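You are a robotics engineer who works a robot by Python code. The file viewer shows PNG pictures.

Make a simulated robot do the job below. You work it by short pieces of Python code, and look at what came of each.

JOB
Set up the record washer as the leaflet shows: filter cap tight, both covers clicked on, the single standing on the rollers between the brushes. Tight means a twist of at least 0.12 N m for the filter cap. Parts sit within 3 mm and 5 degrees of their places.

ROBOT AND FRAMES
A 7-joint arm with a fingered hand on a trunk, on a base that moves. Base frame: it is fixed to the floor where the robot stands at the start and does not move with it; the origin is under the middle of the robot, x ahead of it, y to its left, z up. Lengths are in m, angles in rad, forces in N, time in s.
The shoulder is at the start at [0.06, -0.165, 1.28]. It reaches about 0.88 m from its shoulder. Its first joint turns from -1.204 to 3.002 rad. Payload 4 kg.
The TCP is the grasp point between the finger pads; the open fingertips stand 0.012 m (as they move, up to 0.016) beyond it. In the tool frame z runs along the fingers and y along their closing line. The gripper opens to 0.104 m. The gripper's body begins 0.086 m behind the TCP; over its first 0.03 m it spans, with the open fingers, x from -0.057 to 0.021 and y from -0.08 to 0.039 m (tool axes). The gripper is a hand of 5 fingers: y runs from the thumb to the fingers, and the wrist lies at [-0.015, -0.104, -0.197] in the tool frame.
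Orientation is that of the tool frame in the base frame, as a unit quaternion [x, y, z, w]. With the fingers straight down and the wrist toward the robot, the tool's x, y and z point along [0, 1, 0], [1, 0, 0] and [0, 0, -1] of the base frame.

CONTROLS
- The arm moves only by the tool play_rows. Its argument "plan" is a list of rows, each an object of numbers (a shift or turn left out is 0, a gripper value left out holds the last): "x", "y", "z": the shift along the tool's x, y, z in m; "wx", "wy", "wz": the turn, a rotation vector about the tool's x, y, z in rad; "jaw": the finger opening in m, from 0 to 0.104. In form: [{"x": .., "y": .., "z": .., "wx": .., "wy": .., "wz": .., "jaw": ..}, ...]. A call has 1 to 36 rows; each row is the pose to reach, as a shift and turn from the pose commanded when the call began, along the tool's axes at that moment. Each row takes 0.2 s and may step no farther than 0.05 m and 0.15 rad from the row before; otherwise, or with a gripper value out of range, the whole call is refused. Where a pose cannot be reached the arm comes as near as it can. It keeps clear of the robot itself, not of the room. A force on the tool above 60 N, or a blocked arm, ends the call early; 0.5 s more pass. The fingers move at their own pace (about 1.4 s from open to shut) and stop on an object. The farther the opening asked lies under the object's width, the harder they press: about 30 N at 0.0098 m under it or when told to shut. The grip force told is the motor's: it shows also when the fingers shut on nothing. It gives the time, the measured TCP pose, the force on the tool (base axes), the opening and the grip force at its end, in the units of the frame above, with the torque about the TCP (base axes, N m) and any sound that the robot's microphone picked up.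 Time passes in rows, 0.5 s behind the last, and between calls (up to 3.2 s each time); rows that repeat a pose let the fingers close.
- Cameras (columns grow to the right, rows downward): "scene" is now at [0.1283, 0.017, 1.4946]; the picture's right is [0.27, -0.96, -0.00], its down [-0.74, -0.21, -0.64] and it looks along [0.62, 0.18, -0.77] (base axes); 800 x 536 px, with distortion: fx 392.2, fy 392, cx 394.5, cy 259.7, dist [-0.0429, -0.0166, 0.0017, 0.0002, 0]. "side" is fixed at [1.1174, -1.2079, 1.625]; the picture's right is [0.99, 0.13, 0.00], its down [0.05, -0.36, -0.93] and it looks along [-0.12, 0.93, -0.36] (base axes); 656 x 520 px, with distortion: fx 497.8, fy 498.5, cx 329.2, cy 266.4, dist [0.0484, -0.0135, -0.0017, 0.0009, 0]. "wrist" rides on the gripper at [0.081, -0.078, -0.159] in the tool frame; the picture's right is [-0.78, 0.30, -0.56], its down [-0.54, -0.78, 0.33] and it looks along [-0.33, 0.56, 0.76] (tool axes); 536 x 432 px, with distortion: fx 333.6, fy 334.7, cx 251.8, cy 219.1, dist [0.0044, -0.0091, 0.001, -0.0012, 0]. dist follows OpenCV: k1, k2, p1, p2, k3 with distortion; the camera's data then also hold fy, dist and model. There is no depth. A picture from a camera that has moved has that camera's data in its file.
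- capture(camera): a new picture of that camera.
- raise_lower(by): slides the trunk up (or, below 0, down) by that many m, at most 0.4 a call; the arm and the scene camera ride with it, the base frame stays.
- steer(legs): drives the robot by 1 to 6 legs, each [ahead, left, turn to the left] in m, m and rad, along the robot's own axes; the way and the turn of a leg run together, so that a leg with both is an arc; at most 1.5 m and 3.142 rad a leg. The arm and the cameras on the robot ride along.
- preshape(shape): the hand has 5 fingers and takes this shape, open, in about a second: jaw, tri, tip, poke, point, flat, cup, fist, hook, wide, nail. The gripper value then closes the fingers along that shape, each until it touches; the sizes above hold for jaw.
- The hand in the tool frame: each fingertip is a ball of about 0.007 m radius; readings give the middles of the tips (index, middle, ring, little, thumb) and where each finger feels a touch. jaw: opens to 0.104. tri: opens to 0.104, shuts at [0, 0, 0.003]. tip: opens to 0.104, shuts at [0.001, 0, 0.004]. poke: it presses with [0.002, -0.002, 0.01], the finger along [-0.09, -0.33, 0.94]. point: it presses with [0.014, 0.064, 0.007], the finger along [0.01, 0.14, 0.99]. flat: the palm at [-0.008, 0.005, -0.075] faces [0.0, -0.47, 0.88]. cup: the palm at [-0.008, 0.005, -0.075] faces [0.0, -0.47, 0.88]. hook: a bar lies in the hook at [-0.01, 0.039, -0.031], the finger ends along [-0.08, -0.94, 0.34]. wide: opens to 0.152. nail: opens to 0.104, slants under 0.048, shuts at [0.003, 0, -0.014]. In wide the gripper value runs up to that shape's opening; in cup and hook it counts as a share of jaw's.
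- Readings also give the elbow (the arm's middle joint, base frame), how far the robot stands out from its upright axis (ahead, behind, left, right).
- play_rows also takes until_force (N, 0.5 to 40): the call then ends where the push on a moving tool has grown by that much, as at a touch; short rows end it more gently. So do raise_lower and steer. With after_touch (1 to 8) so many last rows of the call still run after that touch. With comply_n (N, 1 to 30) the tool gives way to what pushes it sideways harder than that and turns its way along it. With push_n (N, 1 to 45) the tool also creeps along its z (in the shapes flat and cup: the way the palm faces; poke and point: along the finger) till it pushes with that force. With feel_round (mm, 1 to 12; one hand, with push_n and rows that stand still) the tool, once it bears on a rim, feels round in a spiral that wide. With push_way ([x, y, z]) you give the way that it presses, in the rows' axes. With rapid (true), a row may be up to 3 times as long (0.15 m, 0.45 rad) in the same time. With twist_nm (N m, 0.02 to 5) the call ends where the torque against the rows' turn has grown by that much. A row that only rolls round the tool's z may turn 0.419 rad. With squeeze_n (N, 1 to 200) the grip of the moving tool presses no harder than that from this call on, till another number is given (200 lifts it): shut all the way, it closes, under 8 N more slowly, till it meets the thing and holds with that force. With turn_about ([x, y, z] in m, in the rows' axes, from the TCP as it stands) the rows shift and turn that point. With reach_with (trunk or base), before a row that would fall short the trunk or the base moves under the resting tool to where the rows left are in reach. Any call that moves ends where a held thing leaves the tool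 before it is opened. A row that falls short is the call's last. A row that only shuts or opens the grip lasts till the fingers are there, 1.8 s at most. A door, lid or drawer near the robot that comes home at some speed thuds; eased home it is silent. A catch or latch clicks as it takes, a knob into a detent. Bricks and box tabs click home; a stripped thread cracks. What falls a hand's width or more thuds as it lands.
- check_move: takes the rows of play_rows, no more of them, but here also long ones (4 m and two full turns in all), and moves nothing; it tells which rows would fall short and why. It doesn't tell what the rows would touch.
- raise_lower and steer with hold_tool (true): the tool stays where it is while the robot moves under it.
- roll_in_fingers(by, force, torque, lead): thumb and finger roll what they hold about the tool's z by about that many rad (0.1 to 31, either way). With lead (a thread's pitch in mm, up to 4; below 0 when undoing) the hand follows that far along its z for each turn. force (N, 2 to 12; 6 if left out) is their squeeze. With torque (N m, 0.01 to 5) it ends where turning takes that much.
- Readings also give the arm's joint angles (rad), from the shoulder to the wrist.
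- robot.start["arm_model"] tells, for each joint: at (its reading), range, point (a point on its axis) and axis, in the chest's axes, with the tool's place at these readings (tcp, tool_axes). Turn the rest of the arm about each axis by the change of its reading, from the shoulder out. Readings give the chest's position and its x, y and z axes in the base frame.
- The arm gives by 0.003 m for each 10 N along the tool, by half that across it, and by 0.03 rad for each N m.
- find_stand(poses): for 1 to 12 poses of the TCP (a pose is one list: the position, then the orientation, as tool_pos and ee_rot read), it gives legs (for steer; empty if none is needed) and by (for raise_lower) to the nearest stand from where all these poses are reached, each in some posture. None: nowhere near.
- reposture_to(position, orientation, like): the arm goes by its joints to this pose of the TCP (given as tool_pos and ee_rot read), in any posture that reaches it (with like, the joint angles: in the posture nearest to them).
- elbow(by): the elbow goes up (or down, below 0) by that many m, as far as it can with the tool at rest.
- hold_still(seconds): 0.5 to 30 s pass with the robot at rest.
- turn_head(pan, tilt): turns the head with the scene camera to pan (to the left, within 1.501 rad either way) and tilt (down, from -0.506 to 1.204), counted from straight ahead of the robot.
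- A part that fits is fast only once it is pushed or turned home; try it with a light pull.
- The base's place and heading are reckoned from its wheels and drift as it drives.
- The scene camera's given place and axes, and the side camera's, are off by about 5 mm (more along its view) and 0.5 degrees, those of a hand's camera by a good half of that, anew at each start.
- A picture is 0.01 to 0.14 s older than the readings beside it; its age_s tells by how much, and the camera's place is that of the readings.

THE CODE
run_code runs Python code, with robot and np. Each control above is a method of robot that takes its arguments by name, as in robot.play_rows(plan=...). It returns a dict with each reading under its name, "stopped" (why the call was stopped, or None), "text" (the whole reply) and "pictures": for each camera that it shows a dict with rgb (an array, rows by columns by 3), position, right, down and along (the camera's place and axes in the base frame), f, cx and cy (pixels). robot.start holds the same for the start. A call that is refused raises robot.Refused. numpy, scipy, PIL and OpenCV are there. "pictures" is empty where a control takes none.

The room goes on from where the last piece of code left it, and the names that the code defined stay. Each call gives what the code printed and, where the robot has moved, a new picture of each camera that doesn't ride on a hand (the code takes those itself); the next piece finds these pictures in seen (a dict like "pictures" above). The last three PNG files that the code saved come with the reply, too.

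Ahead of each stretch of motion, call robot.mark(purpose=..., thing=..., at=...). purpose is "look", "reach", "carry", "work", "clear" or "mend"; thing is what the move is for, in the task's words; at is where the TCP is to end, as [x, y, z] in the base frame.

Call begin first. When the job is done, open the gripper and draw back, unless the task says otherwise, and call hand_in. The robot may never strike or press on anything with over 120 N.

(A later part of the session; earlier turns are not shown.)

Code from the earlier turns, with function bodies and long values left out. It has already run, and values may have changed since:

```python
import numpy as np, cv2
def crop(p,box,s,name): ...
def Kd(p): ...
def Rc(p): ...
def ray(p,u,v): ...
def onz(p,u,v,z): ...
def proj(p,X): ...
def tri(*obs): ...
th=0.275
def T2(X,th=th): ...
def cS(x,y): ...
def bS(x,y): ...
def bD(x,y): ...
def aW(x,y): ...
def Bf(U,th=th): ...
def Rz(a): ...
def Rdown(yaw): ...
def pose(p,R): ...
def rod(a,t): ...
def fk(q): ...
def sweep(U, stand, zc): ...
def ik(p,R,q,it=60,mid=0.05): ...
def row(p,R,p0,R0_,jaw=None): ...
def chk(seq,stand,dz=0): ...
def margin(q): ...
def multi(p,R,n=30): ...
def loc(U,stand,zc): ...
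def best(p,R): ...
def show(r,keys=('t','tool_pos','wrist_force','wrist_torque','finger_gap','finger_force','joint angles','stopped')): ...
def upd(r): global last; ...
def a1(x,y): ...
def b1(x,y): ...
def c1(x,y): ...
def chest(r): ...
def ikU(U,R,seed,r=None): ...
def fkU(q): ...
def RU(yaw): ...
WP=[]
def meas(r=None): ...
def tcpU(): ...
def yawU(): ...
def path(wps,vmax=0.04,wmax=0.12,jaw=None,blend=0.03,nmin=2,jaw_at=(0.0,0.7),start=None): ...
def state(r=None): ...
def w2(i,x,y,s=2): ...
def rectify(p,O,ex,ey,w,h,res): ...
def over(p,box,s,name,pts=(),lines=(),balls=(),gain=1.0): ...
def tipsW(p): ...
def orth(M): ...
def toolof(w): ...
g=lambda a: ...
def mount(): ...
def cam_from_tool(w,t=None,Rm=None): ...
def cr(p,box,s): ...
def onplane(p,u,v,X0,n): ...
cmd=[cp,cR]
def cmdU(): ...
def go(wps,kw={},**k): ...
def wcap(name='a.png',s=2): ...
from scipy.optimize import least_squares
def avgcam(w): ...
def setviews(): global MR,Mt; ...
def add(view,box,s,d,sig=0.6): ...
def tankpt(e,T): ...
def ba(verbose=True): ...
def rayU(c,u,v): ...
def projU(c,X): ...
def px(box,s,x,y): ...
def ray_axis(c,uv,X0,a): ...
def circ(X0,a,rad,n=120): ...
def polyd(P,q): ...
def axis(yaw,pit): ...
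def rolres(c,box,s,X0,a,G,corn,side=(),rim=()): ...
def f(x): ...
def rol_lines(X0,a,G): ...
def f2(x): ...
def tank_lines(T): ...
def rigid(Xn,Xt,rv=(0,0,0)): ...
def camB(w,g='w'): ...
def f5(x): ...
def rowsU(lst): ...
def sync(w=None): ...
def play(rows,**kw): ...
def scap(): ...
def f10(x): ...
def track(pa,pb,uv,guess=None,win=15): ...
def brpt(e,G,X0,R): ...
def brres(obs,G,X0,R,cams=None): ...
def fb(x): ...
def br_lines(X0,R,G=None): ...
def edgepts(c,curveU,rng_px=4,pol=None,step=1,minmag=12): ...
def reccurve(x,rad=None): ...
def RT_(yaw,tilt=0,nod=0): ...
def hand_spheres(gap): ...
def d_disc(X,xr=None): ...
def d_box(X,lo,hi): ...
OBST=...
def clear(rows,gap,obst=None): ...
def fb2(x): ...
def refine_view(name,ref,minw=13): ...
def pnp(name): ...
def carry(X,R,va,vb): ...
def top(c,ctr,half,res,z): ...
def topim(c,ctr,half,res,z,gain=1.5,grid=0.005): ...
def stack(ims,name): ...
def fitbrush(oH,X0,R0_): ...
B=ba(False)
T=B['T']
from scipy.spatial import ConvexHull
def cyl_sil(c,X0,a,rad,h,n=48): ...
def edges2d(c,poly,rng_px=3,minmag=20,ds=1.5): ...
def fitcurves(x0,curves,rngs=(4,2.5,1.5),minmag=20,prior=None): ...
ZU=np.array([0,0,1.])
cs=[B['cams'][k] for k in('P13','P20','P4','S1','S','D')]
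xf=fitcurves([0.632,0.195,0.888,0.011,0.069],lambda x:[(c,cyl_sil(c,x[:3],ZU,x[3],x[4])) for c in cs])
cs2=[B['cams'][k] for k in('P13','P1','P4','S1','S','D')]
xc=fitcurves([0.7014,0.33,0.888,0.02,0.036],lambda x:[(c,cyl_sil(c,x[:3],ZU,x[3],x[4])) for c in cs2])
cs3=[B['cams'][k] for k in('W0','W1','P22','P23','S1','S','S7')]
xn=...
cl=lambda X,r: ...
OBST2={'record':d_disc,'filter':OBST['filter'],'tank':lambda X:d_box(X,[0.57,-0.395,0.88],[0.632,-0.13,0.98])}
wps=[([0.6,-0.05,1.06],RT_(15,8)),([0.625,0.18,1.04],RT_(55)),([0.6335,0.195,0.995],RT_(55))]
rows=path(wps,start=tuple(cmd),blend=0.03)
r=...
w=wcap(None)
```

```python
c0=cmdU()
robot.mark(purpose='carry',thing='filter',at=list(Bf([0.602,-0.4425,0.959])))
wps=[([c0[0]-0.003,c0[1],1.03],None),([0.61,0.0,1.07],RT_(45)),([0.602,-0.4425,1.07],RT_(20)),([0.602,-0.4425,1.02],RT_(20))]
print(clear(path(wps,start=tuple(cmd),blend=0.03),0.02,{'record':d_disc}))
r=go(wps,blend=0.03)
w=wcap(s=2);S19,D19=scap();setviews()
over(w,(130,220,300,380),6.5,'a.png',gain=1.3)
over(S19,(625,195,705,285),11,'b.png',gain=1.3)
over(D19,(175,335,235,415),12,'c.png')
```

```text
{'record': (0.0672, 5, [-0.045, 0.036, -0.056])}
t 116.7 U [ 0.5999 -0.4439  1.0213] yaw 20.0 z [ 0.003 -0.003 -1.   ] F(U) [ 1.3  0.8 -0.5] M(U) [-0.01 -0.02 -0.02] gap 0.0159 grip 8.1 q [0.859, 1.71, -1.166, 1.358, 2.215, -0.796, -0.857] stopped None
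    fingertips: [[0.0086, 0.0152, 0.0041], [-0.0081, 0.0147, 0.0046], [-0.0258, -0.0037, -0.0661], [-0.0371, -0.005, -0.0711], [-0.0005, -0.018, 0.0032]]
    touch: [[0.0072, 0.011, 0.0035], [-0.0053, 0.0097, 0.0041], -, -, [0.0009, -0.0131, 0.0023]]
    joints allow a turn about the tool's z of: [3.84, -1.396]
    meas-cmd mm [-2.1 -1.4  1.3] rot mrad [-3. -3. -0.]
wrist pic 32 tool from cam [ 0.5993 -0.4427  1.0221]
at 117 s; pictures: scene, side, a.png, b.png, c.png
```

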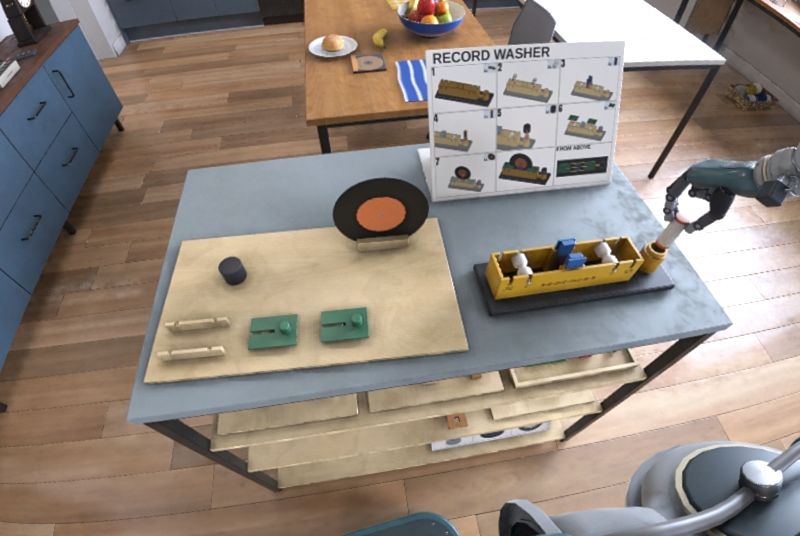

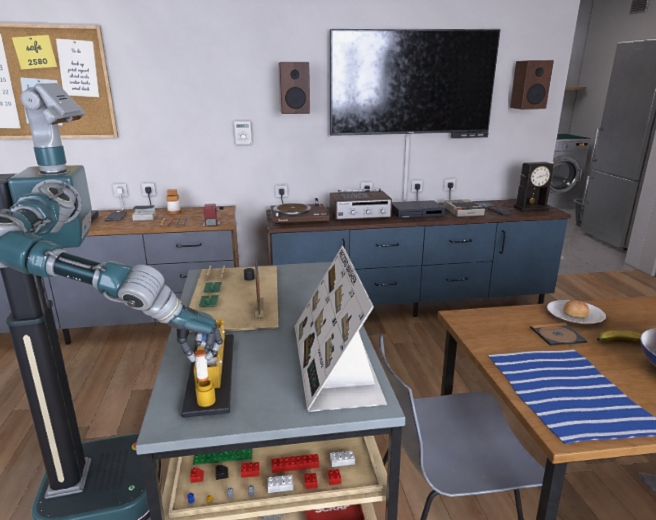

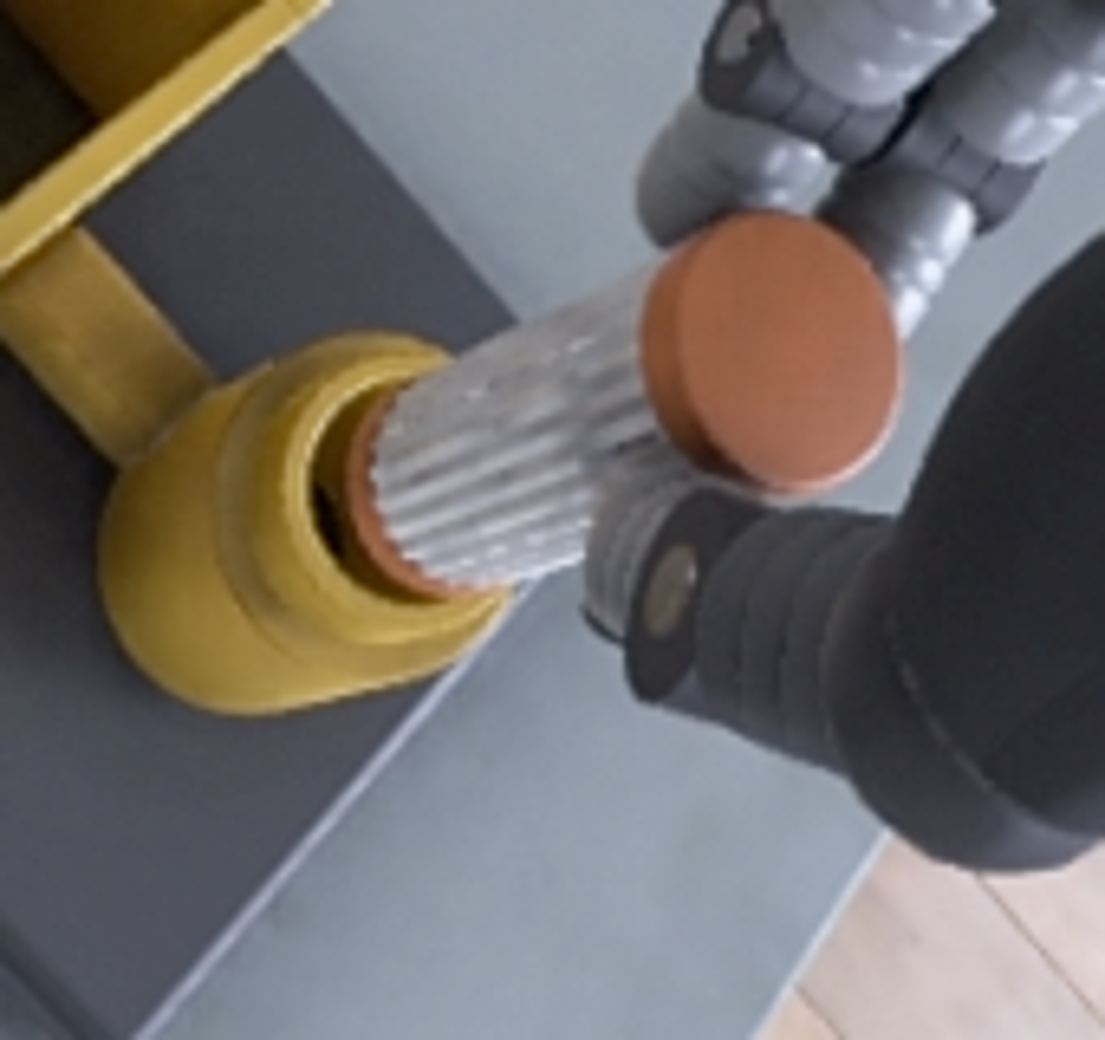

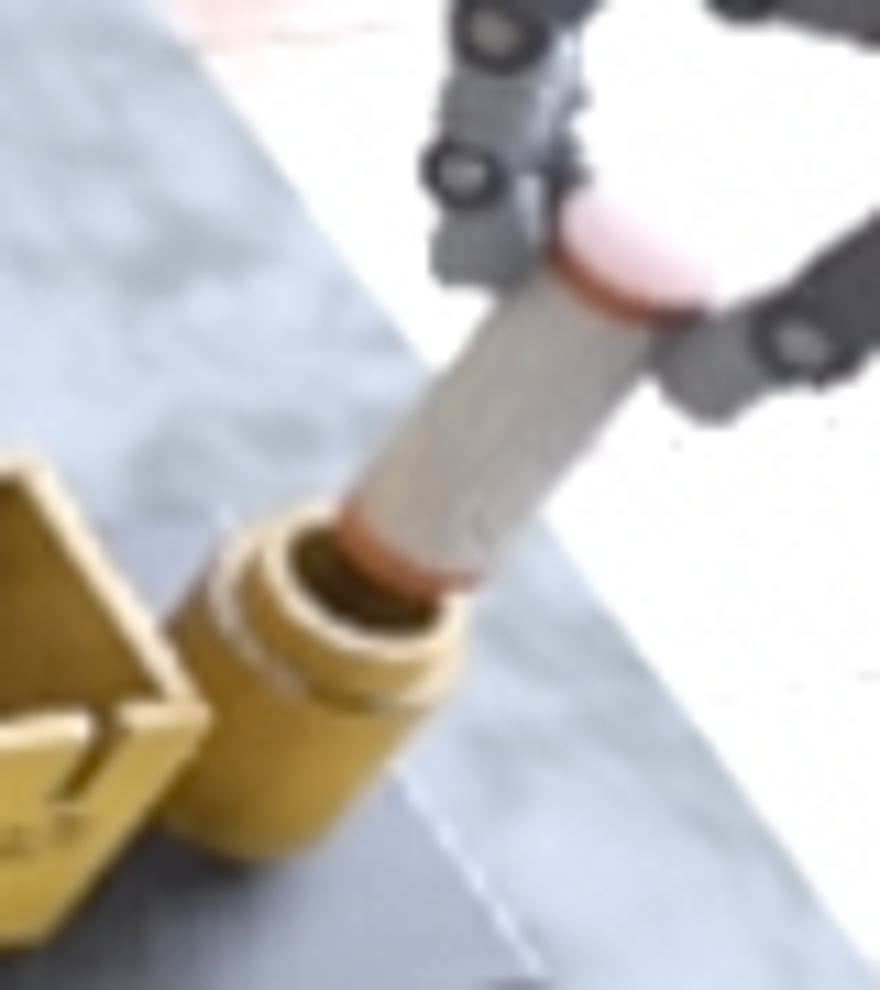

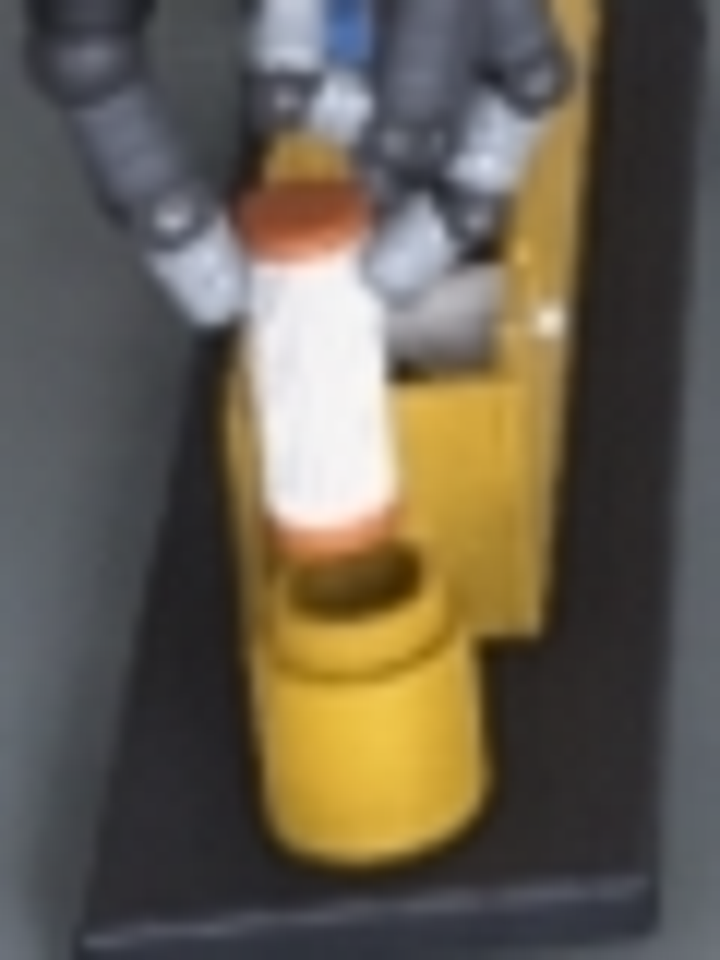

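```python
c32=camB(WP[32]);cS=camB(S19,'s');cD=dict(B['cams']['D']);cD['rgb']=D19['rgb']
def ax2(a,b):
    v=np.array([a,b,1.]);return v/np.linalg.norm(v)
def cres(c,box,s,X,a,rad,pts,off=(0,0),sig=0.4):
    Pc=projU(c,circ(np.array(X),a,rad))+off;return [polyd(Pc,np.array(px(box,s,*q)))/sig for q in pts]
def ff(x):
    N=x[:3];rb=x[3];F=x[4:7];a=ax2(*x[7:9]);rf=x[9];oS=x[10:12]*1000;oD=x[12:14]*1000;o=[]
    bw_=((130,220),6.5);bs=((625,195),11);bd=((175,335),12)
    o+=cres(c32,*bw_,N,ZU,rb,[(310,480),(318,530),(345,575),(390,602),(440,603),(325,425),(360,392),(400,380)])
    o+=cres(c32,*bw_,F+a*0.07,a,rf,[(678,330),(690,270),(730,225),(790,213),(850,240),(890,300),(905,370),(885,440),(830,485),(770,485),(715,450),(685,390)])
    o+=cres(c32,*bw_,F,a,rf,[(345,470),(355,425),(380,392),(352,520),(380,570),(430,598),(470,598)])
    o+=cres(cS,*bs,F,a,rf,[(338,535),(370,578),(430,598),(482,585)],oS,0.5)+cres(cS,*bs,N,ZU,rb,[(287,555),(330,610),(390,634),(440,615),(310,528)],oS,0.5)
    o+=cres(cD,*bd,F,a,rf,[(335,560),(273,533),(402,523)],oD,0.5)+cres(cD,*bd,N,ZU,rb,[(290,588),(422,570),(355,617)],oD,0.5)
    o+=list((projU(cD,F+a*0.07)[0]+oD-px(*bd,305,208))/0.5)
    o+=list((N-[0.602,-0.4425,0.947])/0.0012)+list(oS/1.0)+list(oD/1.0)+[(rf-0.0119)/0.0003]
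    return np.array(o)
s=least_squares(ff,[0.602,-0.4425,0.947,0.013,0.6,-0.443,0.958,0,0,0.012,0,0,0,0],x_scale=0.001,loss='soft_l1');xF=s.x
print('bore',xF[:4],'foot',xF[4:7],'lean deg',np.degrees(xF[7:9]),'r',xF[9],'offs',xF[10:]*1000,'rms',np.sqrt((s.fun**2).mean()),'delta',(xF[:3]-xF[4:7])*1000)
a=ax2(*xF[7:9]);L_=[circ(X,aa,r_)@Rz(th).T for X,aa,r_ in((xF[:3],ZU,xF[3]),(xF[4:7],a,xF[9]),(xF[4:7]+0.07*a,a,xF[9]))]
over(c32,(130,220,300,380),6.5,'a.png',gain=1.3,lines=L_)
over(cD,(175,335,235,415),12,'c.png',lines=L_)
```

```text
bore [ 0.6016 -0.443   0.9472  0.013 ] foot [ 0.5992 -0.4426  0.9595] lean deg [0.0723 0.286 ] r 0.012266093675402026 offs [-0.2728 -0.0825  0.0352 -0.1637] rms 0.725871784882729 delta [  2.4331  -0.3789 -12.2318]
at 117 s; pictures: a.png, c.png
```

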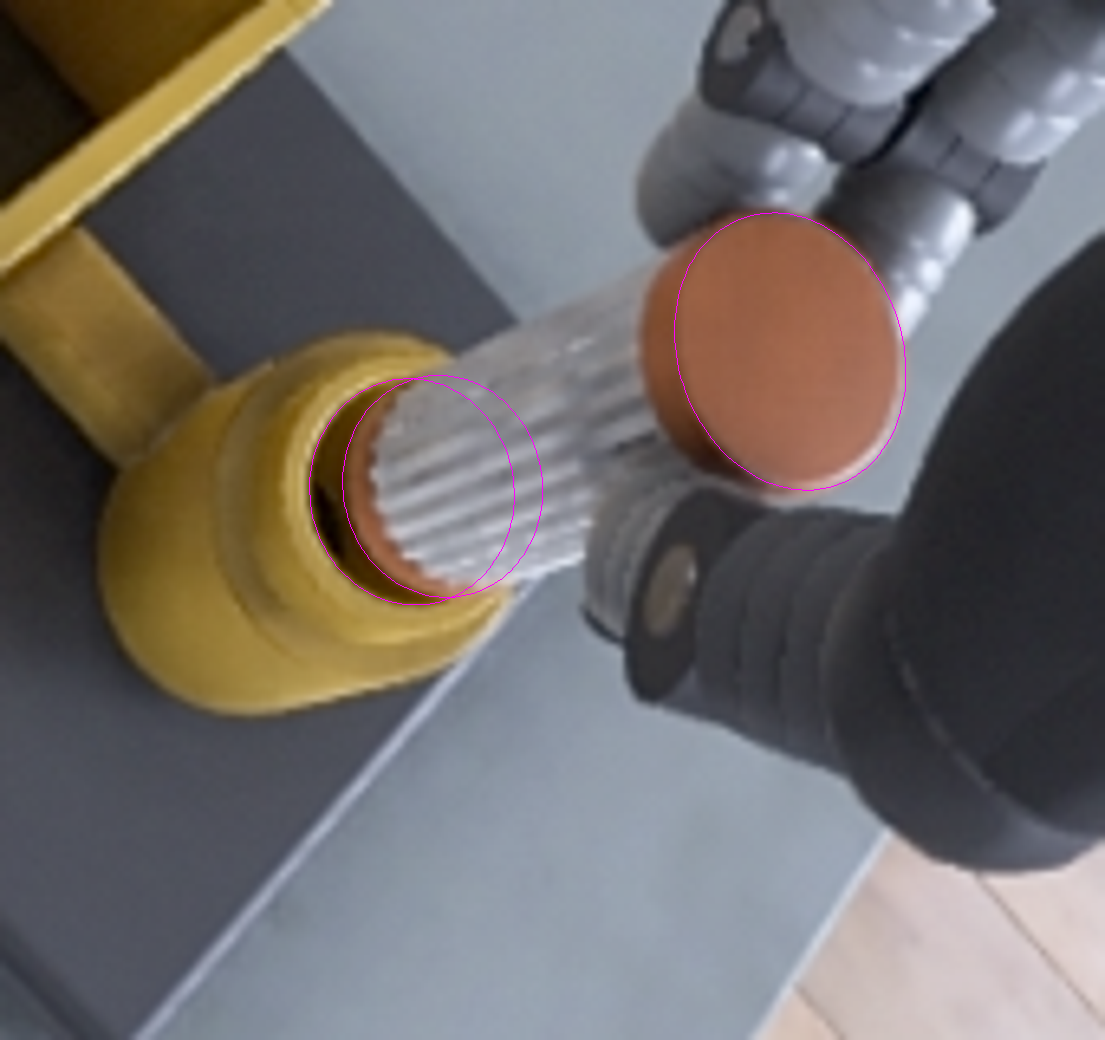

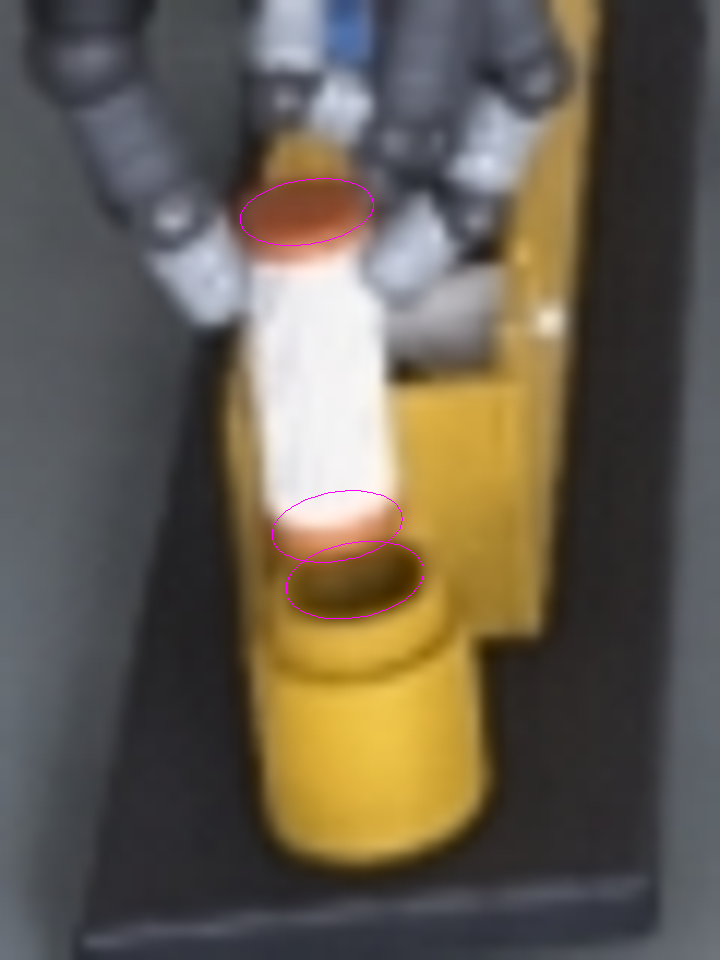

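```python
r=go([(cmdU()+[0.0024,-0.0004,-0.0102],None)],vmax=0.006,kw=dict(until_force=2.5))
w=wcap(None);S20,D20=scap();setviews();c33=camB(w);B['cams']['P32']=c32;B['cams']['P33']=c33
F2,R2=carry(xF[4:7],np.eye(3),'P32','P33');a2=R2@a
# where the housing appears now against where the given poses put it
q0_=np.array([px((130,220),6.5,*q) for q in[(100,560),(215,712),(290,480),(118,468),(220,385)]])
X_=[T2(onz(c32,*q,z)) for q,z in zip(q0_,(0.897,0.897,0.947,0.912,0.912))]
gs=projU(c33,X_);p1,er=track(c32,c33,q0_,gs,win=15);print(p1-gs,er)
print('foot',F2,'bore',xF[:3])
L_=[circ(X,aa,r_)@Rz(th).T for X,aa,r_ in((xF[:3],ZU,xF[3]),(F2,a2,xF[9]))]
over(c33,(160,260,240,330),13,'a.png',gain=1.3,lines=L_)
over(D20,(185,360,225,400),20,'c.png')
over(S20,(635,220,680,265),18,'b.png')
```

```text
t 117.8 U [ 0.6015 -0.4424  1.0094] yaw 19.7 z [ 0.003 -0.006 -1.   ] F(U) [-0.   0.3 -0.6] M(U) [-0.01 -0.03  0.06] gap 0.0159 grip 7.9 q [0.852, 1.695, -1.18, 1.347, 2.224, -0.775, -0.871] stopped None
    fingertips: [[0.0086, 0.0152, 0.0041], [-0.0081, 0.0147, 0.0046], [-0.0258, -0.0037, -0.0661], [-0.0371, -0.005, -0.0711], [-0.0005, -0.018, 0.0032]]
    touch: [[0.0068, 0.0104, 0.0046], [-0.0053, 0.0107, 0.0038], -, -, [0.0013, -0.0127, 0.0033]]
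    joints allow a turn about the tool's z of: [0.349, -1.222]
    meas-cmd mm [-2.9  0.5 -0.4] rot mrad [-6. -3. -5.]
wrist pic 33 tool from cam [ 0.6016 -0.4414  1.0106]
[[-1.5803 -3.3073]
 [-1.8335 -1.365 ]
 [-1.9997 -1.4933]
 [-1.6893 -1.2506]
 [-1.307  -1.2428]] [ 2.256   2.3454 21.479   1.9597  2.9554]
foot [ 0.6012 -0.4414  0.9478] bore [ 0.6016 -0.443   0.9472]
at 118 s; pictures: scene, side, a.png, c.png, b.png
```

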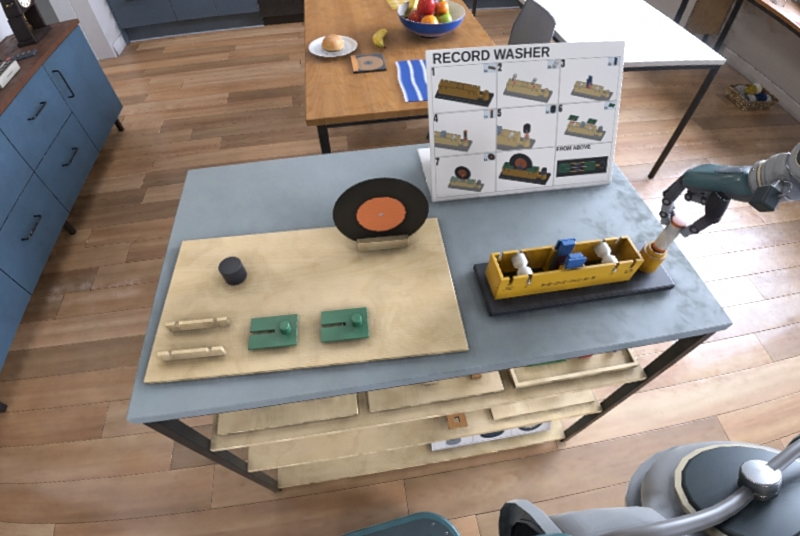

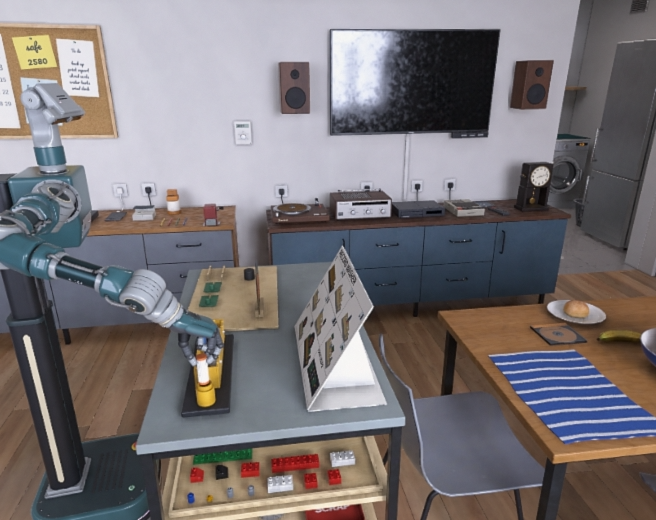

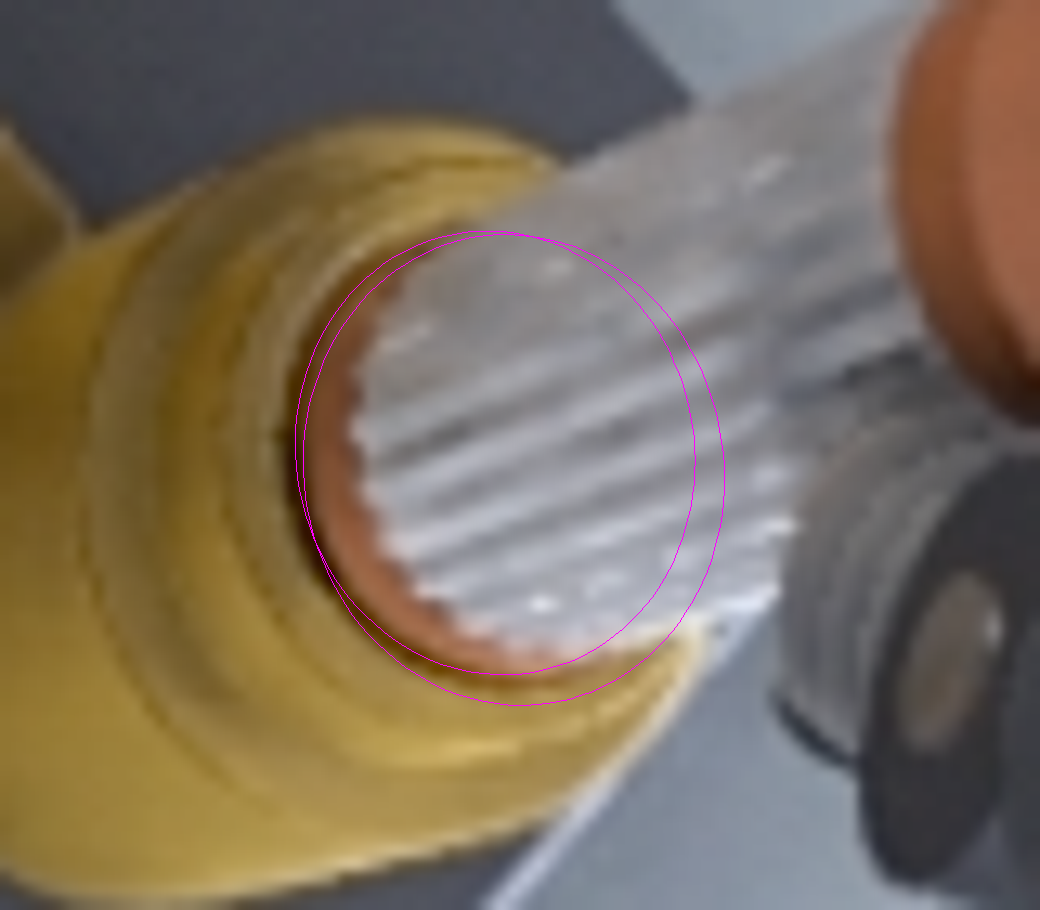

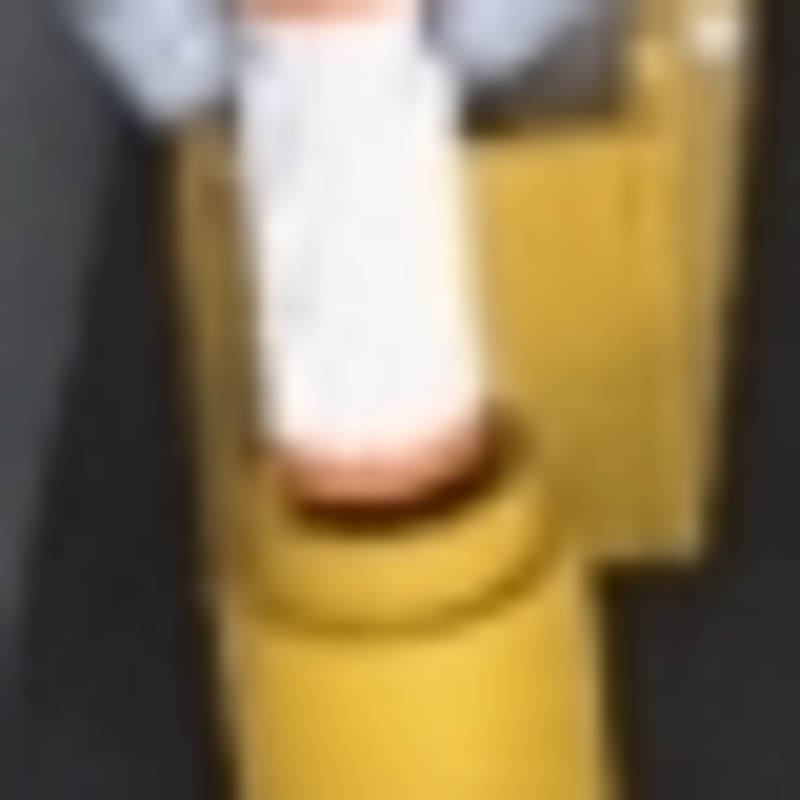

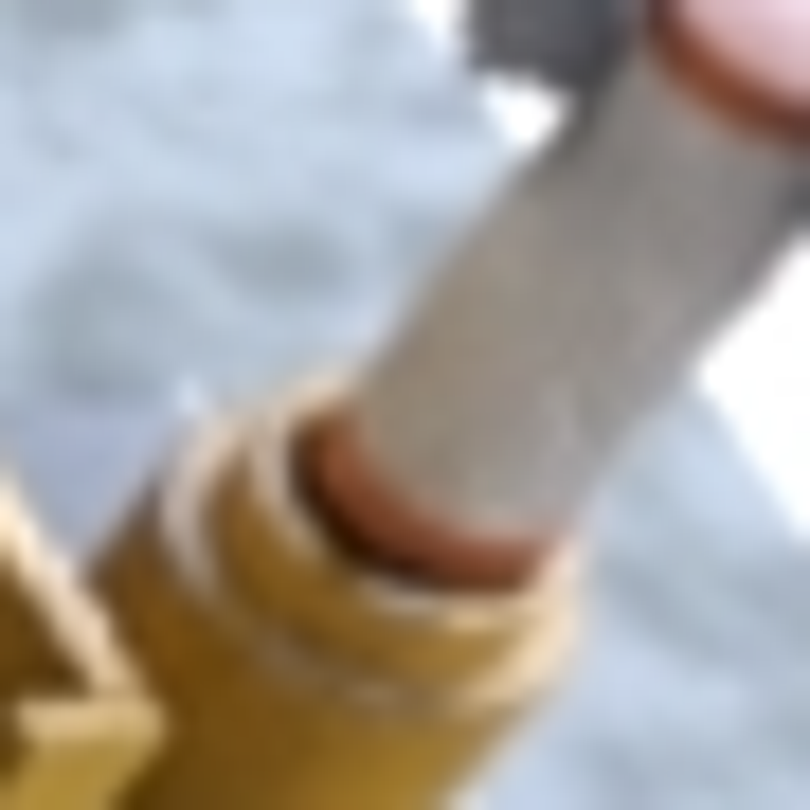

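```python
state()
S,D=scap()
from PIL import Image
Image.fromarray(S['rgb']).save('s.png')
wcap('w.png'); setviews()
```

```text
t 117.8 U [ 0.6015 -0.4424  1.0094] yaw 19.7 z [ 0.003 -0.006 -1.   ] F(U) [-0.   0.3 -0.6] M(U) [-0.01 -0.03  0.06] gap 0.0159 grip 7.9 q [0.852, 1.695, -1.18, 1.347, 2.224, -0.775, -0.871] stopped None
    fingertips: [[0.0086, 0.0152, 0.0041], [-0.0081, 0.0147, 0.0046], [-0.0258, -0.0037, -0.0661], [-0.0371, -0.005, -0.0711], [-0.0005, -0.018, 0.0032]]
    touch: [[0.0068, 0.0104, 0.0046], [-0.0053, 0.0107, 0.0038], -, -, [0.0013, -0.0127, 0.0033]]
    joints allow a turn about the tool's z of: [0.349, -1.222]
wrist pic 34 tool from cam [ 0.6016 -0.4415  1.0106]
at 118 s; pictures: s.png, w.png
```

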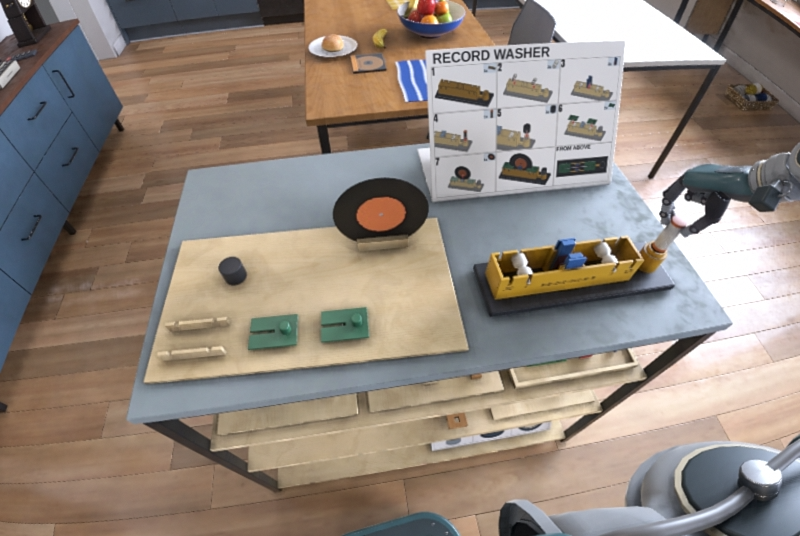

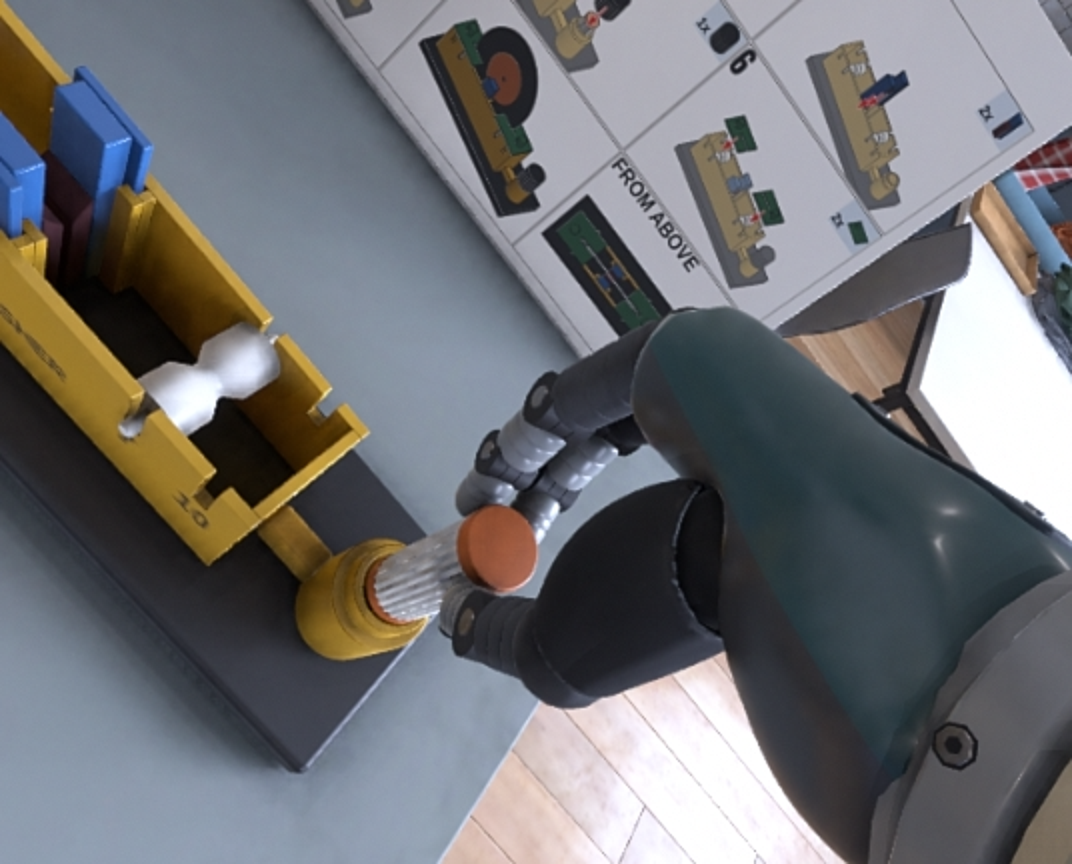

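```python
u0=cmdU();print(u0)
robot.mark(purpose='carry',thing='filter',at=list(Bf([0.6020,-0.4426,0.957])))
lst=[(u0+np.array([0.0005,0,-0.001]),None,None)]+[(u0+np.array([0.0005,0,-dz]),None,None) for dz in np.arange(0.004,0.0561,0.004)]
r=play(rowsU(lst),until_force=3.0)
wcap('w.png');setviews()
```

```text
[ 0.6044 -0.4429  1.0098]
t 121.5 U [ 0.6022 -0.4423  0.9569] yaw 19.7 z [ 0.003 -0.006 -1.   ] F(U) [ 1.3 -1.7  1.5] M(U) [-0.02 -0.01 -0.02] gap 0.0188 grip 7.4 q [0.805, 1.632, -1.262, 1.292, 2.328, -0.674, -0.99] stopped stopped in row 15: the force on the tool changed by as much as was asked; the commanded pose now lies on the row's line, as far along as the tool got
    fingertips: [[0.0078, 0.0152, 0.0041], [-0.0096, 0.0138, 0.0045], [-0.0258, -0.0037, -0.0661], [-0.0371, -0.005, -0.0711], [-0.0005, -0.018, 0.0032]]
    touch: [[0.0064, 0.011, 0.0048], [-0.0053, 0.01, 0.0041], -, -, [0.0007, -0.0134, 0.003]]
    joints allow a turn about the tool's z of: [0.349, -1.047]
    stopped in row 15: the force on the tool changed by as much as was asked; the commanded pose now lies on the row's line, as far along as the tool got
    meas-cmd mm [-2.7  0.6 -0. ] rot mrad [-6. -3. -5.]
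wrist pic 35 tool from cam [ 0.6027 -0.4433  0.9566]
at 122 s; pictures: scene, side, w.png
```

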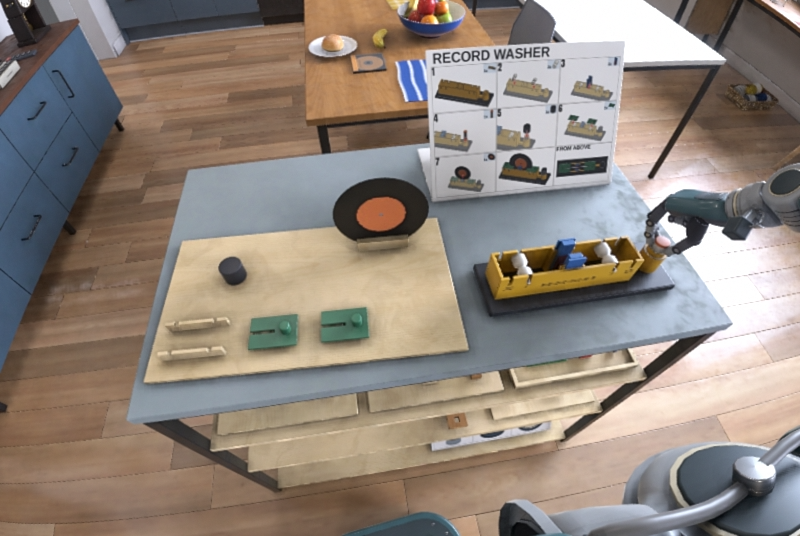

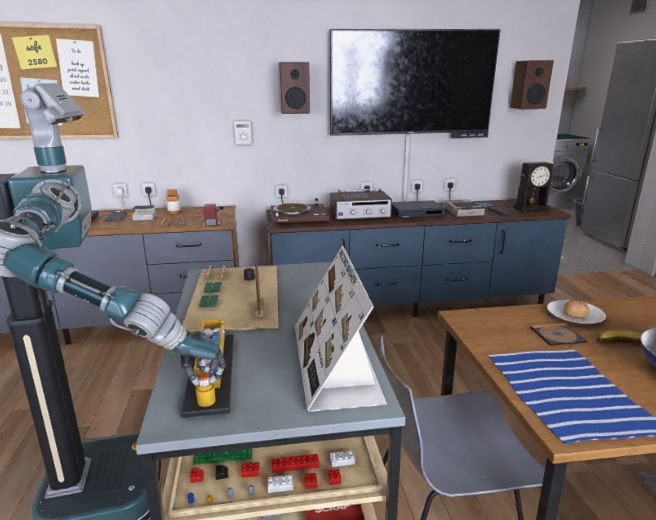

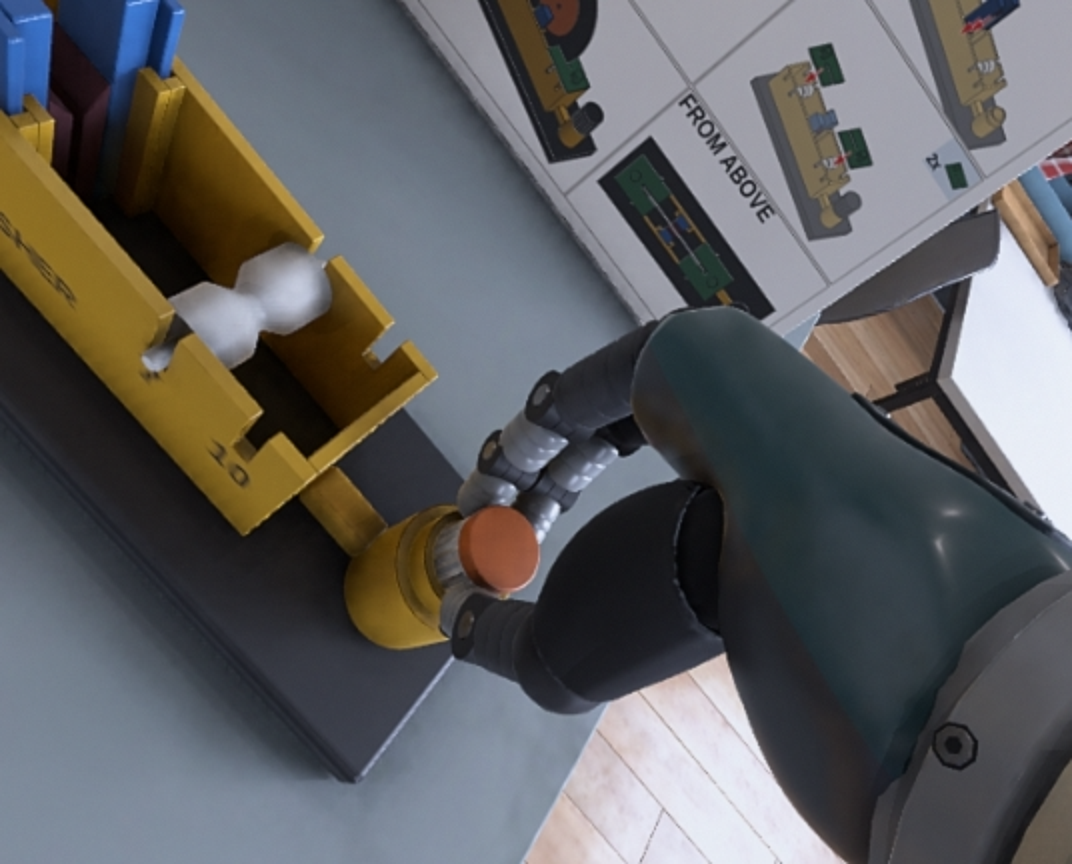

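```python
u0=cmdU()
robot.mark(purpose='clear',thing='filter',at=list(Bf([0.602,-0.440,1.01])))
lst=[(u0,None,0.04),(u0+[0,0,0.004],None,0.045),(u0+[0,0,0.015],None,0.05),(u0+[0,0,0.032],None,0.055),(u0+[0,0.002,0.05],None,0.06)]
r=play(rowsU(lst))
w=wcap('w.png');setviews()
```

```text
t 124.0 U [ 0.6035 -0.4415  1.008 ] yaw 19.7 z [ 0.003 -0.006 -1.   ] F(U) [-0.1 -0.6  0.1] M(U) [-0.02 -0.01  0.01] gap 0.0583 grip 0.1 q [0.838, 1.688, -1.171, 1.344, 2.224, -0.768, -0.869] stopped None
    fingertips: [[0.0092, 0.0372, 0.004], [-0.0079, 0.0369, 0.0039], [-0.0251, -0.0066, -0.0553], [-0.0366, -0.0083, -0.0616], [0.0004, -0.0371, 0.0029]]
    joints allow a turn about the tool's z of: [0.349, -1.222]
    meas-cmd mm [-1.4 -0.6  1.1] rot mrad [-6. -3. -5.]
wrist pic 36 tool from cam [ 0.6041 -0.4423  1.0087]
at 124 s; pictures: scene, side, w.png
```

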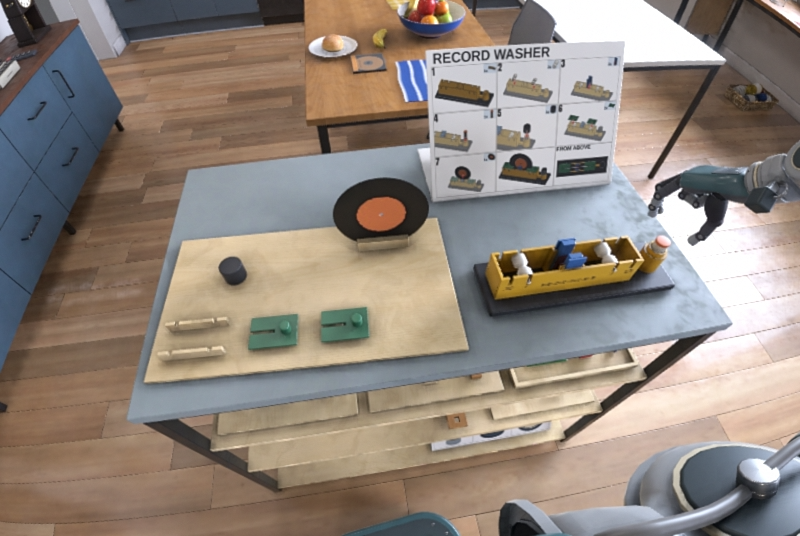

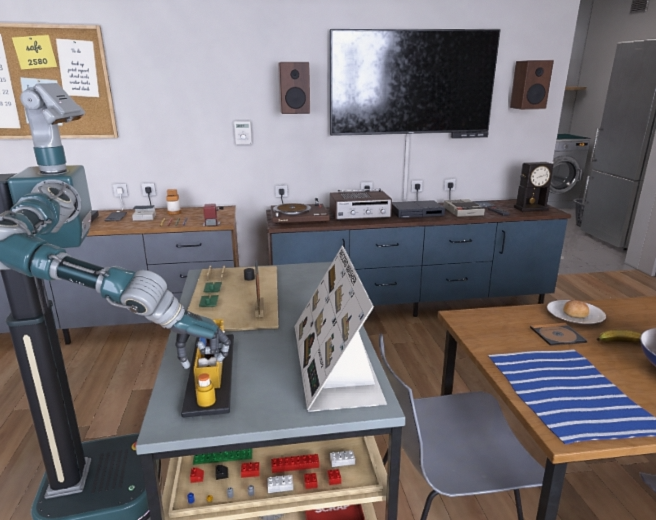

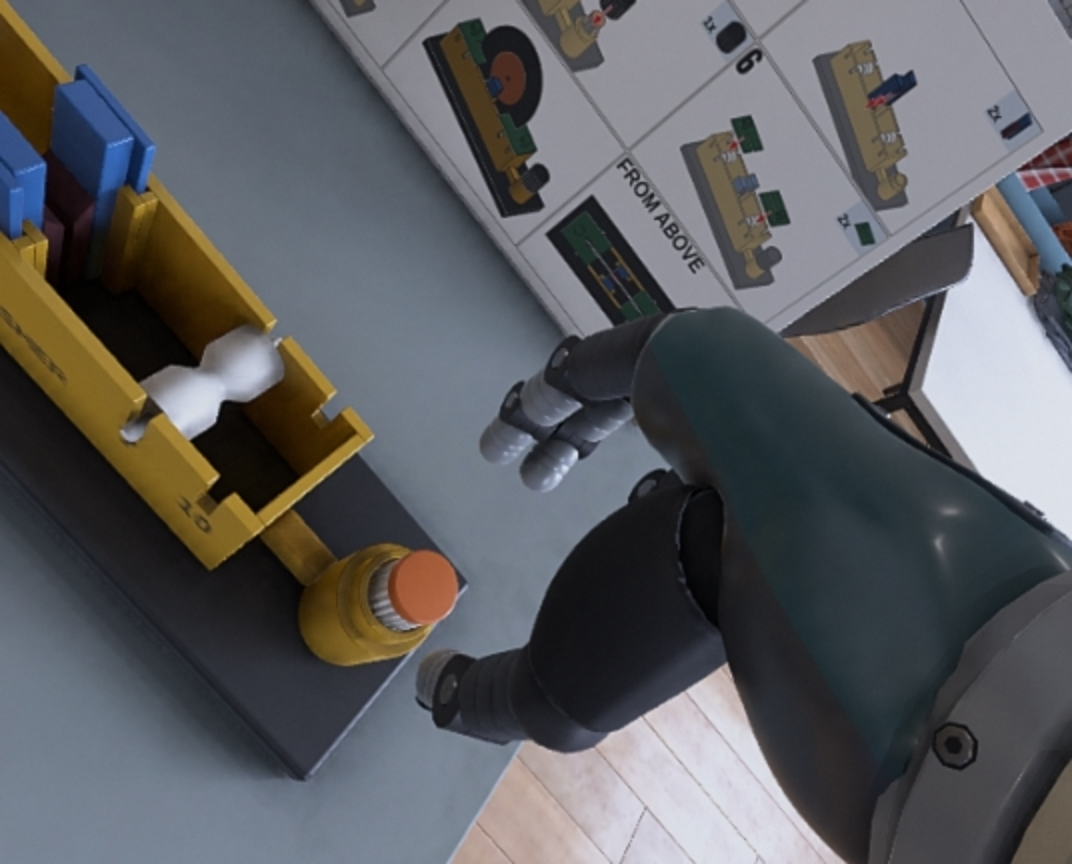

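```python
c=camB(WP[36]);S,D=scap();cs=camB(S,'s');cd=dict(B['cams']['D']);cd['rgb']=D['rgb']
L=[cl([0.6018,-0.4428,0.947],0.0168),cl([0.6018,-0.4428,0.966],0.012),cl([0.6018,-0.4428,0.936],0.021)]
over(c,(140,255,250,345),9,'a.png',lines=L)
over(cs,(625,225,685,285),14,'b.png',lines=L)
over(cd,(180,360,230,415),14,'c.png',lines=L)
def chk(U,R,start=None):
    p0,R0=cmd
    c=robot.check_move(plan=[row(Bf(u),r,p0,R0) for u,r in zip(U,R)])
    return c['text']
for y0,y1 in [(20,80),(20,-160)]:
    ys=np.arange(y0,y1+np.sign(y1-y0),10*np.sign(y1-y0))
    print(ys);print(chk([[0.6018,-0.4428,0.965]]*len(ys),[RU(y) for y in ys]))
print(robot.start['arm_model'])
```

```text
[20 30 40 50 60 70 80]
every row is in reach
fingertips at the last pose, as now bent (base frame): [[0.684, -0.227, 0.962], [0.701, -0.226, 0.962], [0.722, -0.268, 1.022], [0.733, -0.267, 1.028], [0.7, -0.3, 0.963]]
[  20   10    0  -10  -20  -30  -40  -50  -60  -70  -80  -90 -100 -110 -120 -130 -140 -150 -160]
every row is in reach
fingertips at the last pose, as now bent (base frame): [[0.672, -0.292, 0.962], [0.662, -0.278, 0.962], [0.688, -0.239, 1.022], [0.682, -0.229, 1.028], [0.727, -0.242, 0.963]]
{'at': [-0.07924, 2.19021, 0.37036, 2.37243, -1.55125, 0.94161, -2.01202], 'range': [[-1.15192, 2.96706], [-0.40143, 2.56563], [-2.56563, 2.56563], [0.03491, 2.51327], [-2.86234, 2.86234], [-2.00713, 2.00713], [-3.00197, 3.00197]], 'point': [[0.0584, -0.0911, 0.0003], [0.0584, -0.1611, 0.0005], [0.063, -0.244, 0.0598], [0.0928, -0.4332, 0.2025], [0.1716, -0.3667, 0.1867], [0.3087, -0.2077, 0.1292], [0.3419, -0.2079, 0.0854]], 'axis': [[0.0, -1.0, 0.003], [-0.997, 0.0002, 0.0779], [0.0452, -0.8125, 0.5813], [-0.3017, 0.5436, 0.7833], [0.6299, 0.7303, -0.2642], [-0.7214, 0.4242, -0.5474], [0.6033, -0.003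, -0.7975]], 'slides': [False, False, False, False, False, False, False], 'tcp': [0.4135, -0.1935, -0.0679], 'tool_axes': [[-0.0006, 1.0, -0.0043], [1.0, 0.0006, 0.0019], [0.0019, -0.0043, -1.0]]}
at 124 s; pictures: scene, side, a.png, b.png, c.png
```

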